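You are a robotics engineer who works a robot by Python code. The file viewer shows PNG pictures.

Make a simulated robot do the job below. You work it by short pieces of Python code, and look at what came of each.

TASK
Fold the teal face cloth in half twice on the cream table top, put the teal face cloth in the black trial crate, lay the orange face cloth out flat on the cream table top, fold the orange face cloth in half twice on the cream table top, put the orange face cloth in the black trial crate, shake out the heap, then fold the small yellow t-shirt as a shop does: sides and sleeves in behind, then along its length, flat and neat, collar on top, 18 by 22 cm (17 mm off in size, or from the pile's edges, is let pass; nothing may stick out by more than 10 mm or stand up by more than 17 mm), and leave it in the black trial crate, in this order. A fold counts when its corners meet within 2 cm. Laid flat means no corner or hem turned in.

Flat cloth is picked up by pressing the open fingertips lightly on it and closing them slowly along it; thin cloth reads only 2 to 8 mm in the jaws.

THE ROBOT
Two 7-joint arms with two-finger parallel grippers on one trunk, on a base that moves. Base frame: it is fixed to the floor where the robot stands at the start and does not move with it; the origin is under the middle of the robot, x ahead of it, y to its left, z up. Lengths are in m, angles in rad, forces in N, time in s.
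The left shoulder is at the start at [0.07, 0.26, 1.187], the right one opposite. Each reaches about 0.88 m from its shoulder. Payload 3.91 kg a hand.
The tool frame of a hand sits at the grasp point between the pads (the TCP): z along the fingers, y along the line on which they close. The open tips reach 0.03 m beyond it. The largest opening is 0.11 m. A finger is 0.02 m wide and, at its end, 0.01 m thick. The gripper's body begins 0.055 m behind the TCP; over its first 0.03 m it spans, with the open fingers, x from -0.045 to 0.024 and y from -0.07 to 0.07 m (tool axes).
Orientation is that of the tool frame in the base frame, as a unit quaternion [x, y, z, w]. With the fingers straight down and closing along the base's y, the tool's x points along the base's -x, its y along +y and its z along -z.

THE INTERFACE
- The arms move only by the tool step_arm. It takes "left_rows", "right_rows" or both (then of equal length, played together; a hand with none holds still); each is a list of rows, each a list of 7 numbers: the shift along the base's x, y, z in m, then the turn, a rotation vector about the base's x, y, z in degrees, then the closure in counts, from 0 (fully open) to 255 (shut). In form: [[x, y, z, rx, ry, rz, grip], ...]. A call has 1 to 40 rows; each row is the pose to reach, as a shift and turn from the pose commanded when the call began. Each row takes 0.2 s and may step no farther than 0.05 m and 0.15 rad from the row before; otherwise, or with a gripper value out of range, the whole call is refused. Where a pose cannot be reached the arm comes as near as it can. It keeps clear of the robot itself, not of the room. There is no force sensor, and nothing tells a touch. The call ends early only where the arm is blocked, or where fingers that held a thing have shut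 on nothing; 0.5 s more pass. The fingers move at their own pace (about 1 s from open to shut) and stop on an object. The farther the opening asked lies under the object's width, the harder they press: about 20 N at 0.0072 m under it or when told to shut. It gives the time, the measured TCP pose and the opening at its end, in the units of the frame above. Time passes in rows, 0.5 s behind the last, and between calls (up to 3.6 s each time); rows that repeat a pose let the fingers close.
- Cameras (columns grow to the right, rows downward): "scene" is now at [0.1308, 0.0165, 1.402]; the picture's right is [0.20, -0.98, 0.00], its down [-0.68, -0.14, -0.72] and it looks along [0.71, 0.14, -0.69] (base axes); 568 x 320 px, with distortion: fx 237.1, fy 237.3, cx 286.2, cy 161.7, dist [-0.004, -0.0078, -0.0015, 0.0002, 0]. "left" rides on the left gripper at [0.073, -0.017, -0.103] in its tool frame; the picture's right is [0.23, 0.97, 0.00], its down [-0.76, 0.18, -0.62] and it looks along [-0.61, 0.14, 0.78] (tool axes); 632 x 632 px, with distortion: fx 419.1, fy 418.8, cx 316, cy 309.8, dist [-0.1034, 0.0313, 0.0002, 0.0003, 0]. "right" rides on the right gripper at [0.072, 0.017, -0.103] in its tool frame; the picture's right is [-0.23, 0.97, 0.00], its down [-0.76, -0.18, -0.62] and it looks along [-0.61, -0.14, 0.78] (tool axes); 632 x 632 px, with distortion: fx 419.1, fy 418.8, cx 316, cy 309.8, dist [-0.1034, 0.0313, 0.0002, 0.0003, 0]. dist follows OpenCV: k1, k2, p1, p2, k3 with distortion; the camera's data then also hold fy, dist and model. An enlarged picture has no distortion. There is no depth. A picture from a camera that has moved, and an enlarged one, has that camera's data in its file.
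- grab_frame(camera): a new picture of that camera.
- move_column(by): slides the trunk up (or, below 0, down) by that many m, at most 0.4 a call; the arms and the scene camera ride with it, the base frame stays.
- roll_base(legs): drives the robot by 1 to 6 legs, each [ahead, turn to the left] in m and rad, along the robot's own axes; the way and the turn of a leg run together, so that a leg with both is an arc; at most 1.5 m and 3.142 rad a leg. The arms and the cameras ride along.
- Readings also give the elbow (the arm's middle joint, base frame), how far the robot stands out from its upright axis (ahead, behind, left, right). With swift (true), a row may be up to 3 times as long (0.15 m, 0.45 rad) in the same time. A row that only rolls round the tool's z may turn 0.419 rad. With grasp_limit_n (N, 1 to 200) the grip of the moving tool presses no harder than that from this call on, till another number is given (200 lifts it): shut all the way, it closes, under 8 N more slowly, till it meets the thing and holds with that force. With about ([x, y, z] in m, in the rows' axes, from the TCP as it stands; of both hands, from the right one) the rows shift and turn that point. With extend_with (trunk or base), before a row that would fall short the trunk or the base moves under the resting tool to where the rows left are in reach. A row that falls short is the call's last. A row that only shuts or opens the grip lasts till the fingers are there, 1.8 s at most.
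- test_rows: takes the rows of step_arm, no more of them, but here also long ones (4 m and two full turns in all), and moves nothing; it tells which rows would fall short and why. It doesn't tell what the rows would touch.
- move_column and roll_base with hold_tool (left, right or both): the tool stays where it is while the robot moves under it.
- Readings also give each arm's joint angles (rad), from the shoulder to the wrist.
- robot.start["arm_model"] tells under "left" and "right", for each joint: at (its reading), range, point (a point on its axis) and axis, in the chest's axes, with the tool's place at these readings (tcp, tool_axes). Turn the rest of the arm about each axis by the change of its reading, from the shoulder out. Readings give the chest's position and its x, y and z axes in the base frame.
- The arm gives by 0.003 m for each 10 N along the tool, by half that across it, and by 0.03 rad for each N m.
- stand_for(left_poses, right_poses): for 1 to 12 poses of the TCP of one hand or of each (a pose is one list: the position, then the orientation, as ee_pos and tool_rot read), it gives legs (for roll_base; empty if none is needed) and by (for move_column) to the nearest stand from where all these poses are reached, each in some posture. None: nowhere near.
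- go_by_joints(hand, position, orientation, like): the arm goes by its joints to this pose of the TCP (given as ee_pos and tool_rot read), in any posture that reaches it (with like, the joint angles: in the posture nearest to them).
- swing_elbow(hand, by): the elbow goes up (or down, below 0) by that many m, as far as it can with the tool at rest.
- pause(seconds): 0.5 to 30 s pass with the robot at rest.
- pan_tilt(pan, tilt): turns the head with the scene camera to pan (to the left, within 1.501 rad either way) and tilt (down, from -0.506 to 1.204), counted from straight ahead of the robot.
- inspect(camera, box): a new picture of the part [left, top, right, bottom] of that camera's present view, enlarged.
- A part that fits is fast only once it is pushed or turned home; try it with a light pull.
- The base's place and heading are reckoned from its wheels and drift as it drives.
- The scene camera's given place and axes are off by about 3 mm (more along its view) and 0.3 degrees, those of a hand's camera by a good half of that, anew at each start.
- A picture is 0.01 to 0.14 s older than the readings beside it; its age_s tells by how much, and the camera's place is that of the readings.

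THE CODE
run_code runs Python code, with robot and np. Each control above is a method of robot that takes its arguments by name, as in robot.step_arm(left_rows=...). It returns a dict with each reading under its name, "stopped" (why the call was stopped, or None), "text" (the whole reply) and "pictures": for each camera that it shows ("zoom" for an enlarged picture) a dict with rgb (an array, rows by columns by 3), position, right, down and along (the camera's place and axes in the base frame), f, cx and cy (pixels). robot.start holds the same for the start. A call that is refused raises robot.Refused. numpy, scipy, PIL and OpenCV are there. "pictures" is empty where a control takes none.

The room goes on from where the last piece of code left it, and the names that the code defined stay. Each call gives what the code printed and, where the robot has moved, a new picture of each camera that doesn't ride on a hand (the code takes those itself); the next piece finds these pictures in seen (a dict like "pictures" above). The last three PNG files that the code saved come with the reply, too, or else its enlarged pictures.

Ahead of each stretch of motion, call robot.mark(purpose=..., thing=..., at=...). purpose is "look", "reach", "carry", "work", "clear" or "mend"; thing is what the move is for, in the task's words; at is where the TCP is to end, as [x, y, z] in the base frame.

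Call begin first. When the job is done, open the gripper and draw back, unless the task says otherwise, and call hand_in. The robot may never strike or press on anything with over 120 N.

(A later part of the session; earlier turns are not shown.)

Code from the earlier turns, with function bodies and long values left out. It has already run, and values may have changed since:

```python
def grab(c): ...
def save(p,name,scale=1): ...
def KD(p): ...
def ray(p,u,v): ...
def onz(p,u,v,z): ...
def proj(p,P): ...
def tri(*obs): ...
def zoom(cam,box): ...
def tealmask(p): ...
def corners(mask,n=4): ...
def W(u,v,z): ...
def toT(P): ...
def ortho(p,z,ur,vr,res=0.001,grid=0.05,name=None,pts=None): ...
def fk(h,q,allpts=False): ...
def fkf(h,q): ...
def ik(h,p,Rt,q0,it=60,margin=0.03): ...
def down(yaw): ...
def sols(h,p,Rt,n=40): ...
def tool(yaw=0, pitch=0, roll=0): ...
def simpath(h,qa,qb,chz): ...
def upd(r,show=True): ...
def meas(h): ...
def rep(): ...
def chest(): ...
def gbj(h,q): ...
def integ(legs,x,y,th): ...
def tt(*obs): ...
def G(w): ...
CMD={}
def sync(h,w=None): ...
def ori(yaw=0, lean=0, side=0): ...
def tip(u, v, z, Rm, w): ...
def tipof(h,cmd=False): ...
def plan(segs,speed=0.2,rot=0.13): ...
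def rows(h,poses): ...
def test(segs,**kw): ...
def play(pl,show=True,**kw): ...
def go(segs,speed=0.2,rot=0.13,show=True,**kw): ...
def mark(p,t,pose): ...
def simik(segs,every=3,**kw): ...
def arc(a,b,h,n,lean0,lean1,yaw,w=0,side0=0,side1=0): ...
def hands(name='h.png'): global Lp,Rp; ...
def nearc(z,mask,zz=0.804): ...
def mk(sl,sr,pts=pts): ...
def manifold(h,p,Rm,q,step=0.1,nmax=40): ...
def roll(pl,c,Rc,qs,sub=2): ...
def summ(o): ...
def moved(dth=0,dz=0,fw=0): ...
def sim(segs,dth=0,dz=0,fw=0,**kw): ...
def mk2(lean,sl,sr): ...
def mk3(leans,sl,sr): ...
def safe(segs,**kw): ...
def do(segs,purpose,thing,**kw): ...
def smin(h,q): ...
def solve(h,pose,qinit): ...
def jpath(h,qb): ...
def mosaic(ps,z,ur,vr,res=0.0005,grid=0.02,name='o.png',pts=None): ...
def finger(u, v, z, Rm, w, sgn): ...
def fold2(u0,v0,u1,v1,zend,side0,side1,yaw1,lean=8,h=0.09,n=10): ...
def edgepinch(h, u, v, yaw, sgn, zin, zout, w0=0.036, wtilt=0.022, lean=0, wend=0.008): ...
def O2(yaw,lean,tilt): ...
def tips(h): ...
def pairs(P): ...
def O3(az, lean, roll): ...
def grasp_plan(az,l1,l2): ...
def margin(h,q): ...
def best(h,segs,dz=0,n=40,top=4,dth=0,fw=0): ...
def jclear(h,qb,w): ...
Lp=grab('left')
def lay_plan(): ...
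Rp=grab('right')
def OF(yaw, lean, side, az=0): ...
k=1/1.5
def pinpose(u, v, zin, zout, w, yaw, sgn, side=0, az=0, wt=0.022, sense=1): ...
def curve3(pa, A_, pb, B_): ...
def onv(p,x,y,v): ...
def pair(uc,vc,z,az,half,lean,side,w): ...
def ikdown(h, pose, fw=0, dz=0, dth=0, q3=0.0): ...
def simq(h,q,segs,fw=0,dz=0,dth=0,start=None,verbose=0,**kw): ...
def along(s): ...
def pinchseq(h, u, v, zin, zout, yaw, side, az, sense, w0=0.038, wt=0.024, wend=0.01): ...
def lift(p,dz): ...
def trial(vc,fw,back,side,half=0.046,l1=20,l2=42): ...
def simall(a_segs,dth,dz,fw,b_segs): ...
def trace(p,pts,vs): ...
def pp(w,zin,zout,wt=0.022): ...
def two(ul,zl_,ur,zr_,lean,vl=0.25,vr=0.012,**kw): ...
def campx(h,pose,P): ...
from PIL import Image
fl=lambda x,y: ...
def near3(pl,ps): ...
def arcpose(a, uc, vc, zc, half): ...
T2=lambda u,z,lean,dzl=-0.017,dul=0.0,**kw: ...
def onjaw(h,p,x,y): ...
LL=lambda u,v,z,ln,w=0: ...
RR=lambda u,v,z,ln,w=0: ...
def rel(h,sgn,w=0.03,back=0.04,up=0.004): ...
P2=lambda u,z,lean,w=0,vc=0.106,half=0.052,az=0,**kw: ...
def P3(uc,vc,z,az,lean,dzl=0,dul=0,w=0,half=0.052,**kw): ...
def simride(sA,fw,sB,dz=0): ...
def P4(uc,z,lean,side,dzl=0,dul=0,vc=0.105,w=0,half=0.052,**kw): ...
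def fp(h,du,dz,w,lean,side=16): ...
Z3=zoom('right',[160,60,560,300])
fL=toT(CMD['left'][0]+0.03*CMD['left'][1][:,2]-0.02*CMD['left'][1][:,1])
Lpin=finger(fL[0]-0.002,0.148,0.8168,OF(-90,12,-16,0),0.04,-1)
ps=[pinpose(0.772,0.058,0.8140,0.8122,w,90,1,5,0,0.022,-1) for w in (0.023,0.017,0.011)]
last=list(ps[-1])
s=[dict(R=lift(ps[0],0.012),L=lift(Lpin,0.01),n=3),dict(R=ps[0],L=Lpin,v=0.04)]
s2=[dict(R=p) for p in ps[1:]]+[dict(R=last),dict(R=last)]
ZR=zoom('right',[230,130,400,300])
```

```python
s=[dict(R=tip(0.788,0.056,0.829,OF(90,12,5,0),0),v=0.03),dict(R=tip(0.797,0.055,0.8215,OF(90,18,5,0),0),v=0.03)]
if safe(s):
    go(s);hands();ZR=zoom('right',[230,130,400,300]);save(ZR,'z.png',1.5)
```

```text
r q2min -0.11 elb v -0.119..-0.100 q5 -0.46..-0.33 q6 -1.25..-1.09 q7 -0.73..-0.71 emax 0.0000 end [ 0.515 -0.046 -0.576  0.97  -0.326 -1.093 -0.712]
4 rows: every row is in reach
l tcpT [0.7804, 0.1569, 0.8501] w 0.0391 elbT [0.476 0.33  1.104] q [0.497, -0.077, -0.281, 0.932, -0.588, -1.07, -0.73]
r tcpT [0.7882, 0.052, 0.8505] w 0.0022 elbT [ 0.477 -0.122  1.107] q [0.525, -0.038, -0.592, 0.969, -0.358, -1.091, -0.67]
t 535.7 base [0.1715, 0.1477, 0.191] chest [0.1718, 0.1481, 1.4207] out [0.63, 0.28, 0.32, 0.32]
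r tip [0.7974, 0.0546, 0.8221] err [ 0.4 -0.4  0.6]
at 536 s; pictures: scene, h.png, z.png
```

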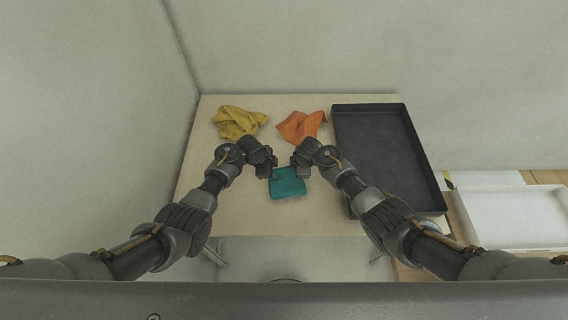

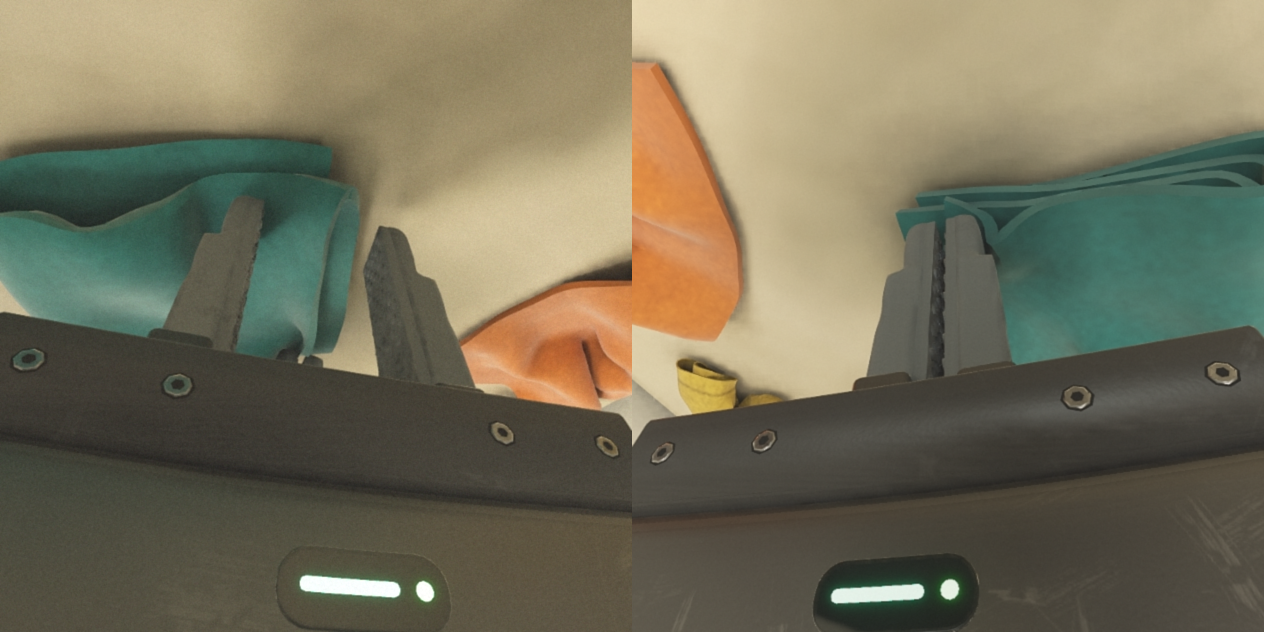

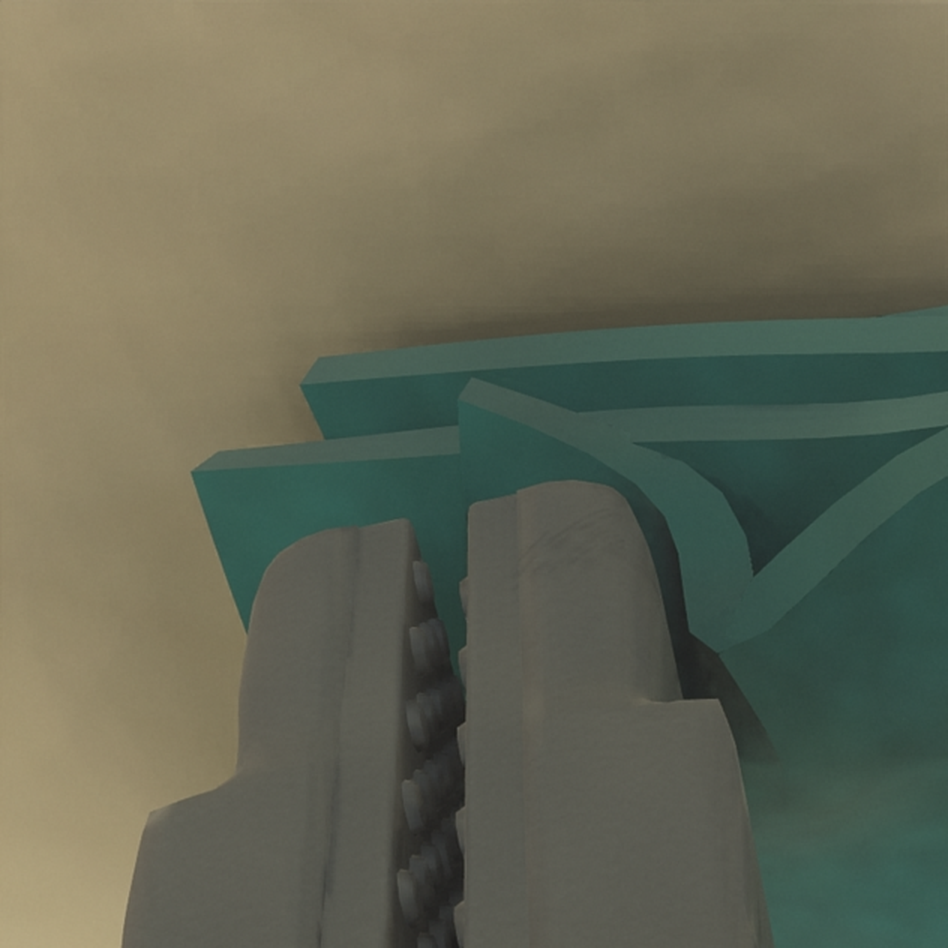

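```python
f=toT(CMD['right'][0]+0.03*CMD['right'][1][:,2]+0.001*CMD['right'][1][:,1])
Rr=OF(90,18,5,0)
s=[dict(R=finger(*f,Rr,0.02,1),n=3),dict(R=finger(*(f+[0.006,0,0.002]),Rr,0.022,1),v=0.03),dict(R=finger(*(f+[0.008,0,0.022]),Rr,0.025,1),v=0.05)]
if safe(s):
    go(s);hands();ZR=zoom('right',[230,130,430,330]);save(ZR,'z.png',1.5);Z=zoom('scene',[255,150,325,210]);save(Z,'z2.png',2)
```

```text
r q2min -0.05 elb v -0.120..-0.116 q5 -0.40..-0.36 q6 -1.14..-1.07 q7 -0.68..-0.67 emax 0.0002 end [ 0.566 -0.052 -0.545  0.969 -0.397 -1.136 -0.672]
8 rows: every row is in reach
l tcpT [0.7804, 0.1571, 0.8499] w 0.0394 elbT [0.476 0.33  1.104] q [0.497, -0.077, -0.281, 0.932, -0.59, -1.07, -0.73]
r tcpT [0.8073, 0.0518, 0.8757] w 0.0242 elbT [ 0.49  -0.118  1.117] q [0.565, -0.051, -0.543, 0.972, -0.403, -1.134, -0.67]
t 537.6 base [0.1715, 0.1477, 0.191] chest [0.172, 0.1484, 1.4208] out [0.65, 0.28, 0.32, 0.32]
r tip [0.8166, 0.0545, 0.8473] err [ 0.6 -0.5  0.2]
at 538 s; pictures: scene, h.png, z.png, z2.png
```

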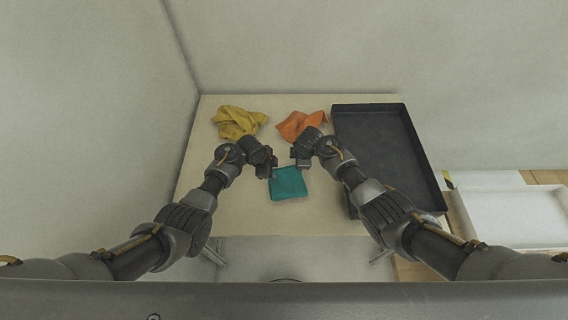

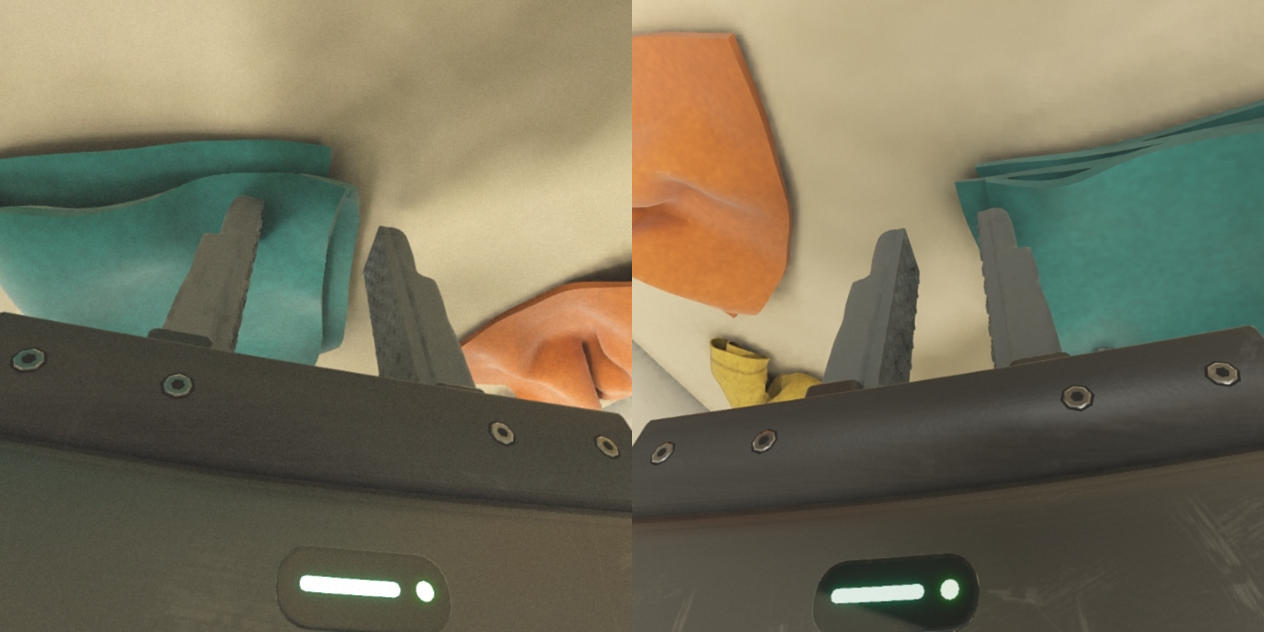

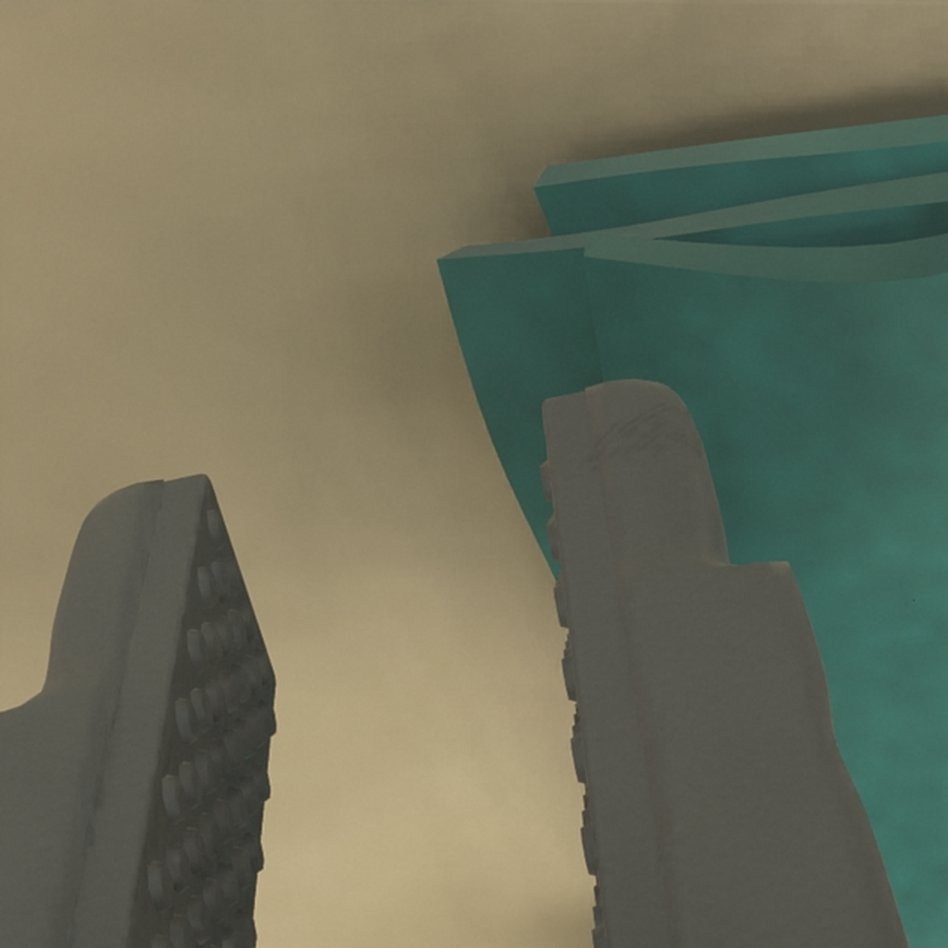

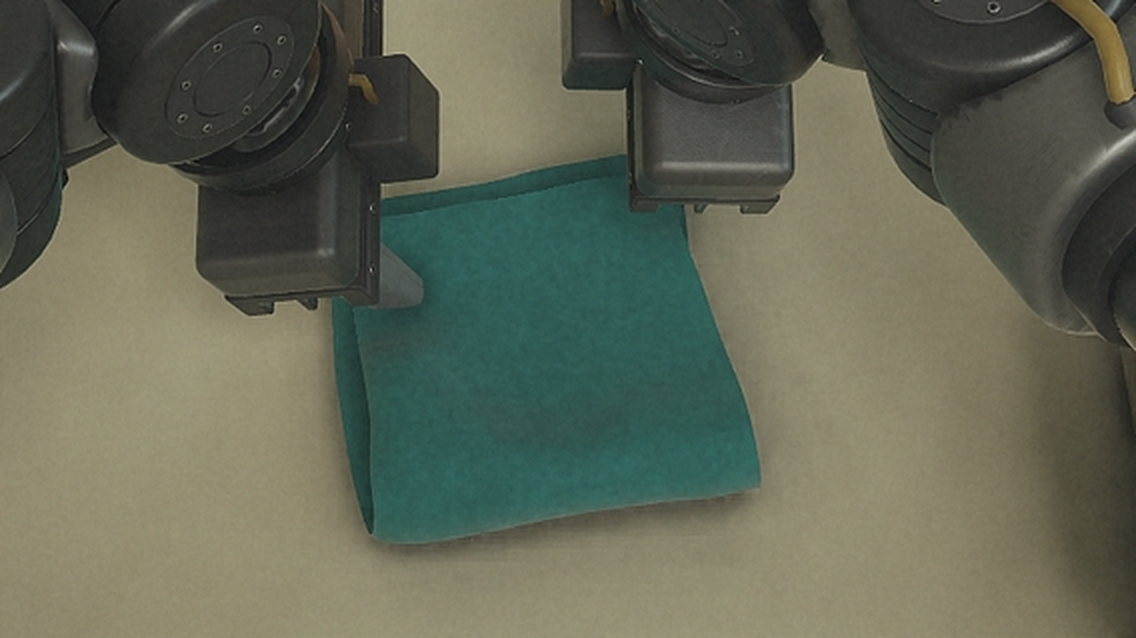

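```python
print("T'",toT(onz(ZR,534*k,187*k,0.8065)),'T',toT(onz(ZR,438*k,260*k,0.810)),'B',toT(onz(ZR,586*k,257*k,0.8145)))
for nm,p,z in (('nl',(372,535),0.812),('nr',(760,487),0.818),('far',(620,156),0.812)): print(nm,toT(onz(Z,p[0]/2,p[1]/2,z)))
```

```text
T' [0.816 0.047 0.806] T [0.825 0.051 0.81 ] B [0.81  0.05  0.815]
nl [0.668 0.158 0.812]
nr [0.681 0.024 0.818]
far [0.82  0.067 0.812]
at 538 s; pictures: none, as the robot has not moved
```

```python
zp=0.8126
LT=lambda u,v,z,yaw,w=0.07,lean=0,side=0:tip(u,v,z,OF(yaw,lean,side,0),w)
sA=[dict(L=lift(CMD['left'],0.03),R=tip(0.79,0.02,0.875,OF(90,24,5,0),0.04)),
    dict(L=LT(0.755,0.125,0.85,-30,0.06,6,-8),R=tip(0.70,-0.06,0.90,OF(90,34,4,0),0.05)),
    dict(L=LT(0.742,0.10,0.838,25),R=tip(0.60,-0.10,0.90,OF(90,44,4,0),0.05)),
    dict(L=LT(0.742,0.10,zp,25),v=0.06)]
sB=[dict(L=LT(0.70,0.105,zp,-27),rot=0.12),dict(L=LT(0.665,0.11,zp,-78),rot=0.12),dict(L=LT(0.66,0.11,zp,-129),rot=0.12)]
safe(sA+sB)
```

```text
l q2min -0.37 elb v 0.221..0.328 q5 -0.83..0.45 q6 -1.51..-1.12 q7 -0.89..0.56 emax 0.0003 end [ 0.415 -0.141 -0.515  1.063 -0.828 -1.454 -0.888]
   r q2min 0.01 elb v -0.361..-0.142 q5 -0.43..0.85 q6 -1.24..-0.98 q7 -1.09..-0.57 emax 0.0003 end [ 0.085  0.664 -1.242  2.054  0.85  -0.976 -1.088]
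46 rows: every row is in reach
at 538 s; pictures: scene
```

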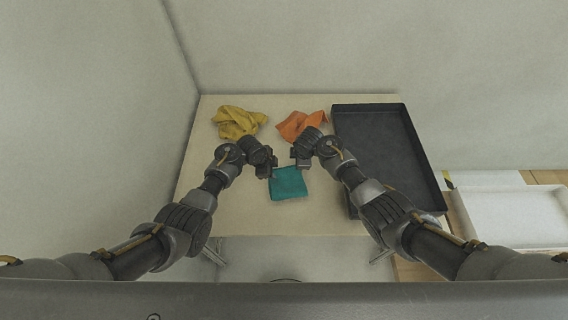

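```python
robot.mark(purpose='work',thing='teal face cloth',at=list(map(float,sB[-1]['L'][0])))
go(sA);go(sB);hands();Z=zoom('scene',[240,160,340,240]);save(Z,'z2.png',2)
```

```text
l tcpT [0.7433, 0.1001, 0.845] w 0.0694 elbT [0.51  0.264 1.145] q [0.639, -0.239, -0.482, 0.642, -0.421, -1.288, 1.377]
r tcpT [0.5791, -0.1023, 0.9219] w 0.0502 elbT [ 0.301 -0.361  1.108] q [0.093, 0.665, -1.255, 2.053, 0.86, -0.976, -1.089]
t 544.2 base [0.1715, 0.1477, 0.191] chest [0.1715, 0.1484, 1.4213] out [0.6, 0.28, 0.33, 0.54]
l tip [0.7432, 0.0999, 0.815] err [ 1.2 -0.1  2.4]
r tip [0.5999, -0.1003, 0.9004] err [-0.1 -0.3  0.4]
l tcpT [0.6609, 0.11, 0.8445] w 0.0691 elbT [0.535 0.317 1.152] q [0.74, -0.059, -1.107, 0.892, -1.243, -0.909, -0.087]
r tcpT [0.579, -0.1025, 0.922] w 0.0502 elbT [ 0.301 -0.361  1.107] q [0.093, 0.665, -1.255, 2.056, 0.862, -0.977, -1.093]
t 549.5 base [0.1715, 0.1477, 0.191] chest [0.1715, 0.1481, 1.4205] out [0.56, 0.28, 0.32, 0.54]
l tip [0.661, 0.11, 0.8145] err [1.  0.  1.9]
at 549 s; pictures: scene, h.png, z2.png
```

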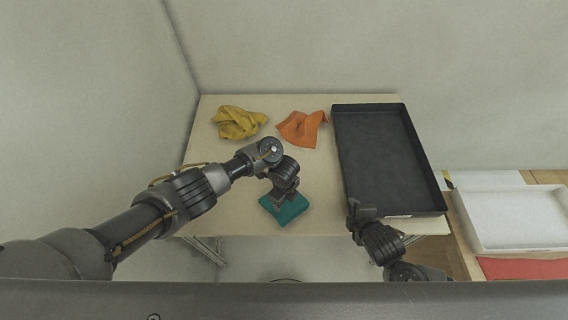

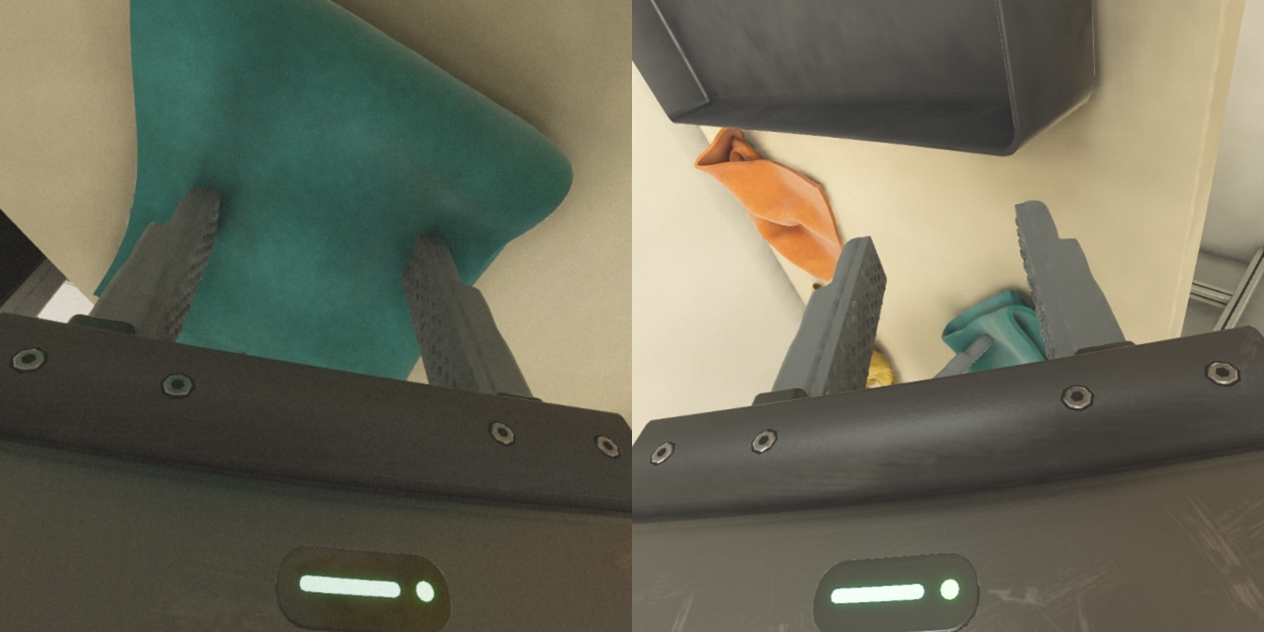

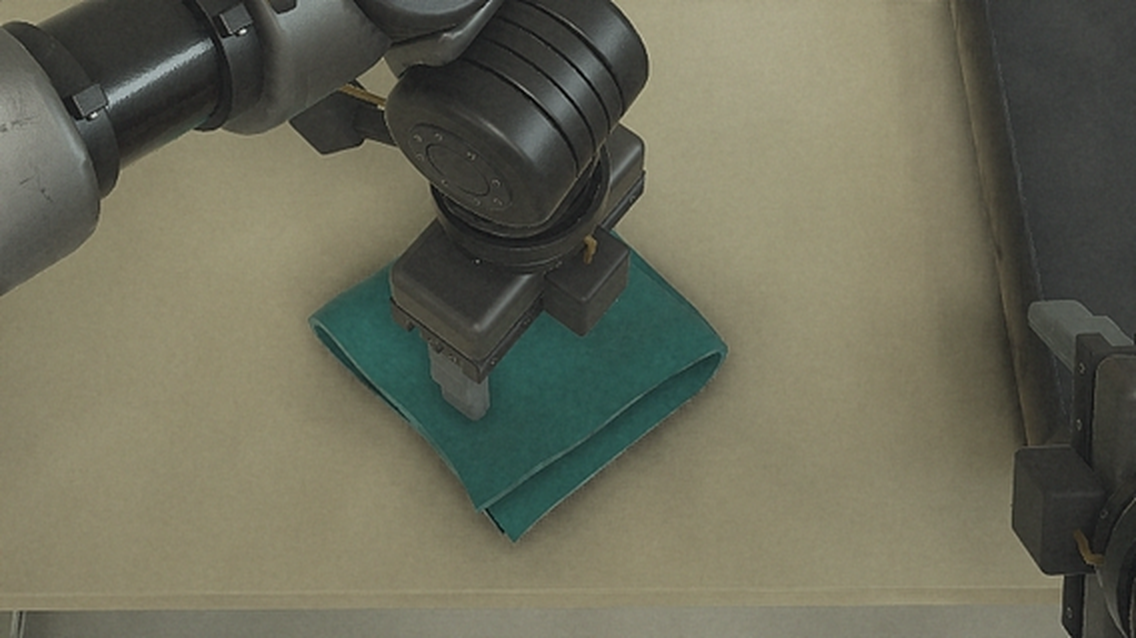

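```python
print('B',toT(onz(Z,477/2,511/2,0.82)),'T',toT(onz(Z,514/2,541/2,0.811)))
pre=tip(0.505,0.10,0.812,OF(90,55,0,8),0.05)
s=[dict(R=tip(0.52,-0.02,0.885,OF(90,50,4,0),0.05)),dict(R=pre)]
s2=[dict(R=tip(0.545,0.11,0.806,OF(90,55,0,8),0.05))]
print(safe(s+s2),ikdown('right',pre))
```

```text
B [0.576 0.131 0.82 ] T [0.566 0.116 0.811]
   r q2min 0.07 elb v -0.328..-0.146 q5 1.08..1.28 q6 -0.89..-0.44 q7 -1.51..-1.27 emax 0.0001 end [-0.036  0.069 -1.399  1.351  1.092 -0.474 -1.266]
9 rows: every row is in reach
True (array([-0.49 , -0.126, -0.687,  1.524,  0.575, -0.102, -1.743]), array([ 0.111, -0.082,  1.08 ]))
at 549 s; pictures: scene
```

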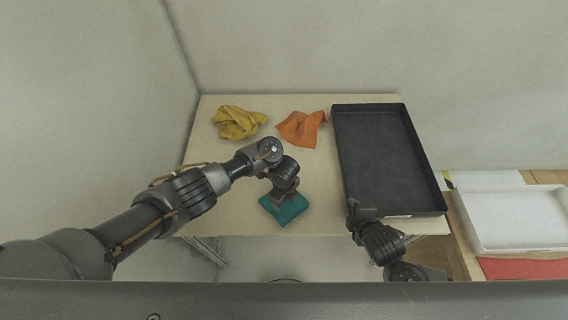

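```python
robot.mark(purpose='reach',thing='teal face cloth',at=list(map(float,s2[-1]['R'][0])))
go(s);hands();c_=proj(Rp,W(0.572,0.122,0.81))[0];print(c_)
ZR=zoom('right',[int(c_[0]-70),int(c_[1]-70),int(c_[0]+70),int(c_[1]+70)]);save(ZR,'z.png',1.5);Z=zoom('scene',[268,205,300,237]);save(Z,'z2.png',2)
```

```text
l tcpT [0.6608, 0.1101, 0.845] w 0.0691 elbT [0.535 0.317 1.153] q [0.74, -0.059, -1.107, 0.892, -1.243, -0.908, -0.089]
r tcpT [0.4807, 0.0969, 0.83] w 0.0502 elbT [ 0.213 -0.153  1.045] q [-0.157, 0.089, -1.344, 1.435, 1.114, -0.384, -1.363]
t 551.3 base [0.1715, 0.1477, 0.191] chest [0.1715, 0.1483, 1.421] out [0.56, 0.28, 0.32, 0.33]
r tip [0.5051, 0.1001, 0.8128] err [0.1 0.1 0.8]
[250.593 221.404]
at 551 s; pictures: scene, h.png, z.png, z2.png
```

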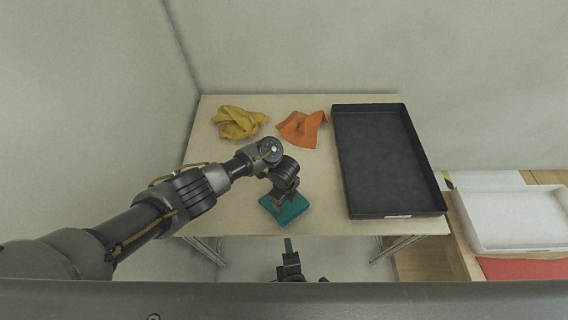

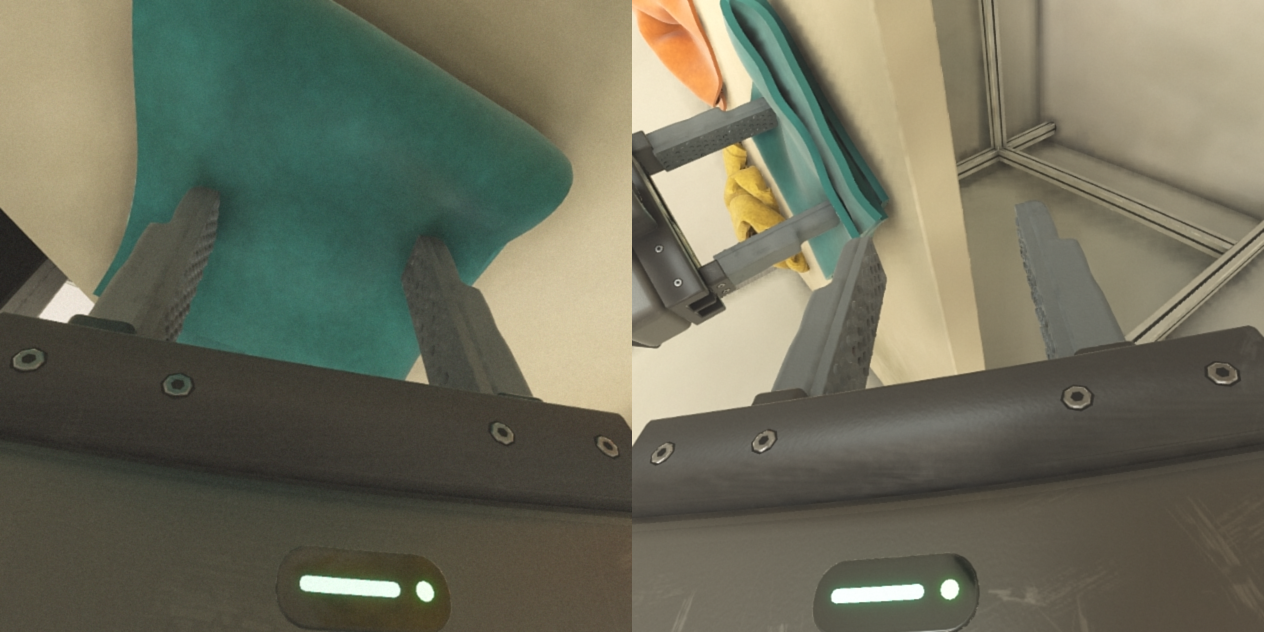

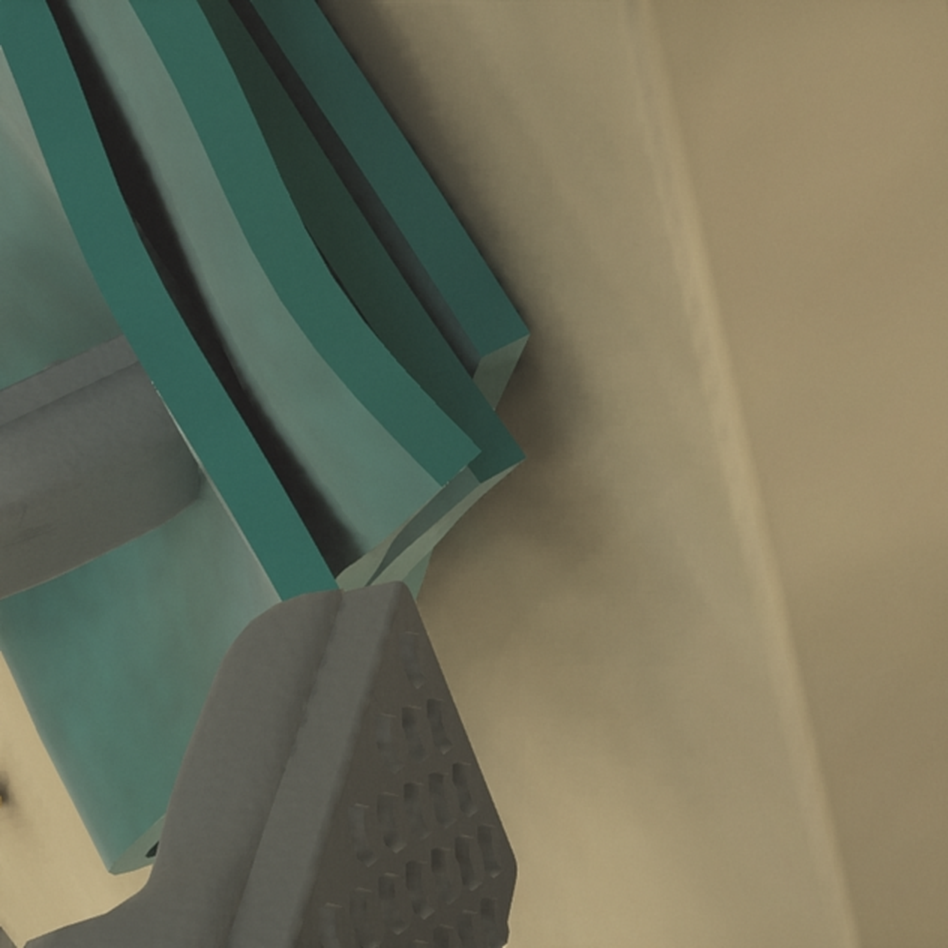

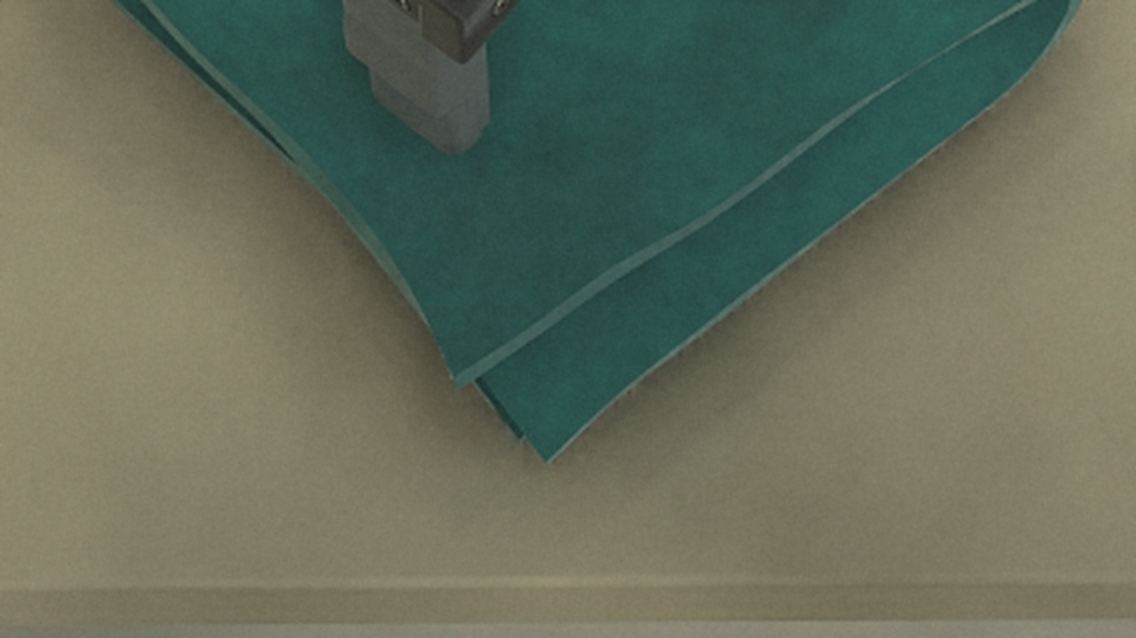

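```python
print('T',tt((ZR,446*k,485*k),(Z,548/2,459/2)));print("T'",tt((ZR,482*k,483*k),(Z,520/2,437/2)));print('B',tt((ZR,288*k,612*k),(Z,456/2,378/2)))
print("B' bottom",toT(onz(ZR,529*k,335*k,0.8005)),toT(onz(ZR,481*k,360*k,0.8039)), proj(Z,onz(ZR,529*k,335*k,0.8005))*2)
```

```text
T (array([0.564, 0.116, 0.816]), array([0.001, 0.001]))
T' (array([0.57 , 0.121, 0.811]), array([0.001, 0.001]))
B (array([0.577, 0.13 , 0.826]), array([0.003, 0.003]))
B' bottom [0.579 0.116 0.8  ] [0.581 0.118 0.804] [[550.754 401.386]]
at 551 s; pictures: none, as the robot has not moved
```

```python
go([dict(L=lift(CMD['left'],0.03),v=0.08)],show=False)
ZR=zoom('right',[170,150,310,290]);save(ZR,'z.png',1.5);Z=zoom('scene',[268,205,300,237]);save(Z,'z2.png',2);Z3=zoom('scene',[250,185,320,240]);save(Z3,'z3.png',2)
```

```text
at 552 s; pictures: scene, z.png, z2.png, z3.png
```

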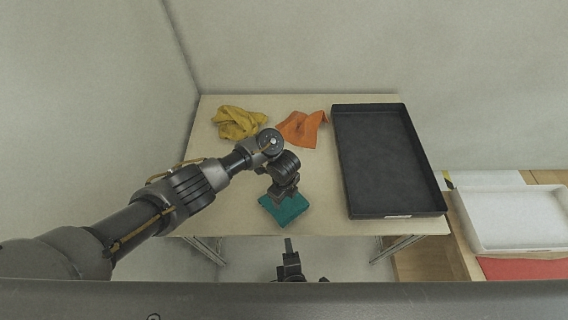

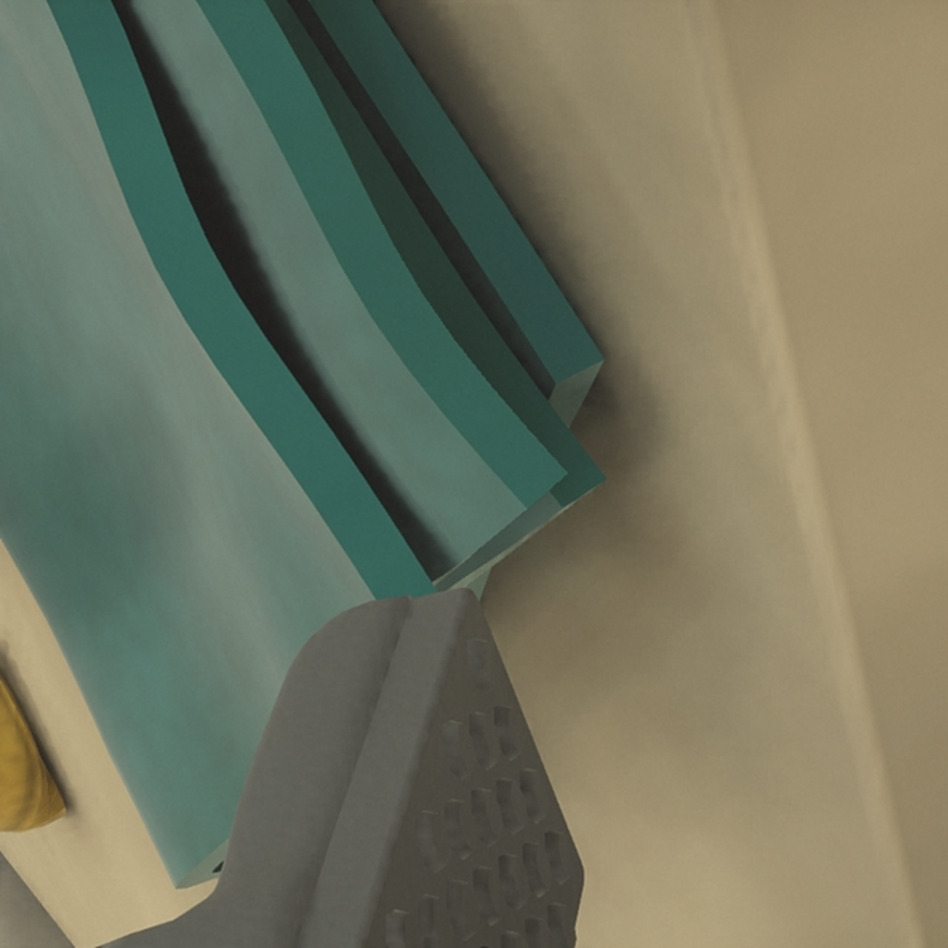

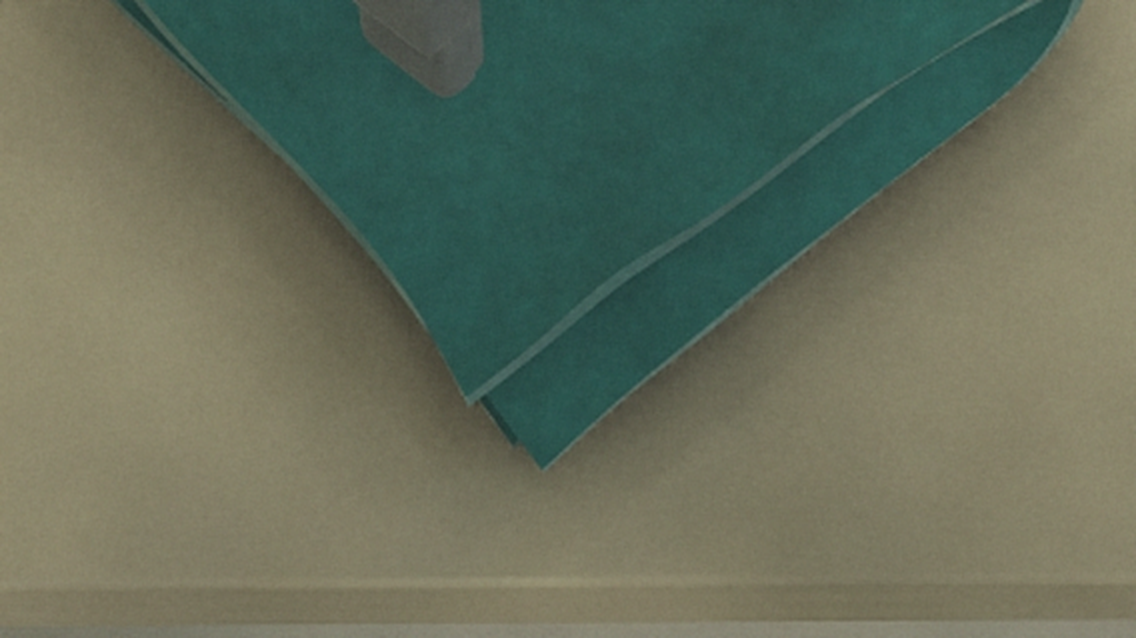

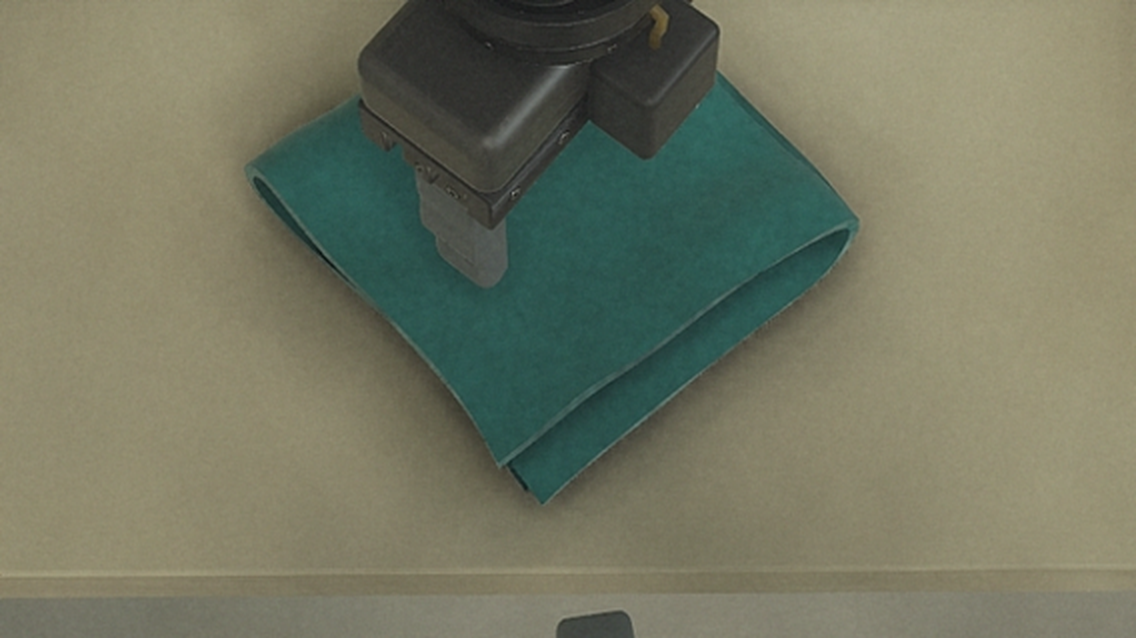

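```python
T_=tt((ZR,527*k,508*k),(Z,543/2,468/2));print('T',T_);print("T'",tt((ZR,562*k,507*k),(Z,514/2,443/2)))
print('B',[toT(onz(Z,468/2,400/2,z)).round(4) for z in (0.815,0.818,0.821)],[proj(ZR,onz(Z,468/2,400/2,z))*1.5 for z in (0.815,0.818,0.821)])
print('T scene',toT(onz(Z,543/2,468/2,T_[0][2])).round(4))
print("B' bottom",toT(onz(ZR,604*k,359*k,0.8005)),toT(onz(ZR,556*k,385*k,0.8039)))
```

```text
T (array([0.563, 0.117, 0.815]), array([0.001, 0.001]))
T' (array([0.569, 0.122, 0.81 ]), array([0.001, 0.001]))
B [array([0.575, 0.13 , 0.815]), array([0.574, 0.13 , 0.818]), array([0.573, 0.13 , 0.821])] [array([[509.663, 602.093]]), array([[482.256, 623.489]]), array([[454.419, 645.221]])]
T scene [0.563 0.117 0.815]
B' bottom [0.577 0.117 0.8  ] [0.58  0.118 0.804]
at 552 s; pictures: none, as the robot has not moved
```

```python
Te=np.array([toT(onz(Z3,x/2,y/2,0.812)) for x,y in ((543,503),(600,452),(700,385),(800,305),(840,260))])+[0.002,0.001,0]
Be=np.array([toT(onz(Z3,x/2,y/2,0.818)) for x,y in ((500,466),(600,388),(700,318),(760,278),(830,234))])+[0.002,0.001,0]
e_=Te[3]-Te[1];e_/=np.linalg.norm(e_);n_in=np.array([-e_[1],e_[0],0]);print('edge az',np.degrees(np.arctan2(e_[1],e_[0])),n_in)
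print(np.c_[(Te-Te[0])@e_,(Te-Te[0])@n_in]);print(np.c_[(Be-Te[0])@e_,(Be-Te[0])@n_in]);print(Te[0])
print('edge u',toT(onz(Z3,300/2,573/2,0.8003)),toT(onz(Rp,905-632,150,0.8003)))
```

```text
edge az -54.10282935704016 [0.81  0.586 0.   ]
[[0.    0.   ]
 [0.023 0.002]
 [0.059 0.001]
 [0.1   0.002]
 [0.119 0.006]]
[[-0.005  0.015]
 [ 0.033  0.016]
 [ 0.071  0.016]
 [ 0.094  0.015]
 [ 0.12   0.013]]
[0.566 0.118 0.812]
edge u [0.547 0.189 0.8  ] [0.549 0.082 0.8  ]
at 552 s; pictures: none, as the robot has not moved
```

```python
pin=lambda u,v,z,az: tip(u,v,z,OF(0,10,0,az),0.046)
Rpre=tip(0.468,0.088,0.818,OF(90,72,0,28),0.03)
sP=[dict(L=pin(0.61,0.0535,0.835,-144),R=Rpre),dict(L=pin(0.61,0.0535,0.8107,-144),v=0.05)]
sQ=[dict(L=pin(0.575,0.066,0.8107,-127),v=0.05)]
for fw in (0,-0.07,-0.1): simride([],fw,sP+sQ+[dict(R=tip(0.535,0.125,0.812,OF(90,72,0,28),0.03))])
```

```text
fw 0 dz 0
   l q2min -0.15 elb v 0.283..0.322 q5 -1.39..-1.26 q6 -0.91..-0.76 q7 -0.32..0.05 emax 0.0000 end [ 0.588 -0.049 -1.04   1.085 -1.319 -0.906  0.053]
   r q2min 0.16 elb v -0.231..-0.179 q5 0.89..1.07 q6 -0.29..0.05 q7 -1.31..-1.15 emax 0.0000 end [-0.014  0.197 -1.464  1.257  0.894 -0.01  -1.153]
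fw -0.07 dz 0
   l q2min -0.36 elb v 0.210..0.307 q5 -1.34..-0.98 q6 -0.88..-0.49 q7 -0.88..-0.08 emax 0.0003 end [ 0.784 -0.116 -1.182  0.763 -1.182 -0.651 -0.085]
   r q2min 0.16 elb v -0.231..-0.178 q5 0.78..1.04 q6 -0.31..-0.02 q7 -1.30..-1.08 emax 0.0001 end [ 0.097  0.179 -1.408  1.195  0.784 -0.044 -1.082]
fw -0.1 dz 0
   l q2min -0.37 elb v 0.203..0.305 q5 -1.32..-0.56 q6 -1.02..-0.36 q7 -1.46..-0.12 emax 0.0099 end [ 0.936 -0.371 -1.244  0.065 -1.052 -0.363 -0.427]
   r q2min 0.16 elb v -0.228..-0.177 q5 0.74..1.03 q6 -0.32..-0.03 q7 -1.30..-1.05 emax 0.0001 end [ 0.144  0.165 -1.383  1.151  0.735 -0.047 -1.047]
at 552 s; pictures: none, as the robot has not moved
```

```python
if safe(sP+sQ):
    robot.mark(purpose='mend',thing='teal face cloth',at=list(map(float,sQ[-1]['L'][0])))
    go(sP);hands();Image.open('h.png').save('h0.png');go(sQ);hands();Z=zoom('scene',[262,200,322,250]);save(Z,'z2.png',2)
```

```text
l q2min -0.15 elb v 0.283..0.322 q5 -1.39..-1.26 q6 -0.91..-0.76 q7 -0.32..0.05 emax 0.0000 end [ 0.588 -0.049 -1.04   1.085 -1.319 -0.906  0.053]
   r q2min 0.16 elb v -0.231..-0.179 q5 0.99..1.07 q6 -0.29..0.05 q7 -1.31..-1.20 emax 0.0000 end [-0.122  0.298 -1.512  1.367  0.99   0.05  -1.197]
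11 rows: every row is in reach
l tcpT [0.615, 0.0574, 0.8403] w 0.0465 elbT [0.527 0.284 1.153] q [0.73, -0.147, -1.127, 0.803, -1.258, -0.761, -0.323]
r tcpT [0.4426, 0.0741, 0.8279] w 0.0301 elbT [ 0.223 -0.233  1.052] q [-0.115, 0.302, -1.531, 1.372, 1.004, 0.038, -1.192]
t 554.1 base [0.1715, 0.1477, 0.191] chest [0.172, 0.1485, 1.4205] out [0.54, 0.28, 0.32, 0.41]
l tip [0.6108, 0.0544, 0.8107] err [0.8 0.9 0. ]
r tip [0.4678, 0.0874, 0.8186] err [-0.2 -0.6  0.6]
l tcpT [0.5785, 0.0705, 0.8408] w 0.0465 elbT [0.494 0.323 1.117] q [0.592, -0.045, -1.047, 1.093, -1.321, -0.904, 0.059]
r tcpT [0.4426, 0.074, 0.8279] w 0.0301 elbT [ 0.223 -0.233  1.052] q [-0.115, 0.302, -1.531, 1.372, 1.004, 0.038, -1.192]
t 555.4 base [0.1715, 0.1477, 0.191] chest [0.172, 0.1482, 1.4205] out [0.5, 0.28, 0.32, 0.41]
l tip [0.5755, 0.0664, 0.8112] err [0.5 0.4 0.5]
at 555 s; pictures: scene, h0.png, h.png, z2.png
```

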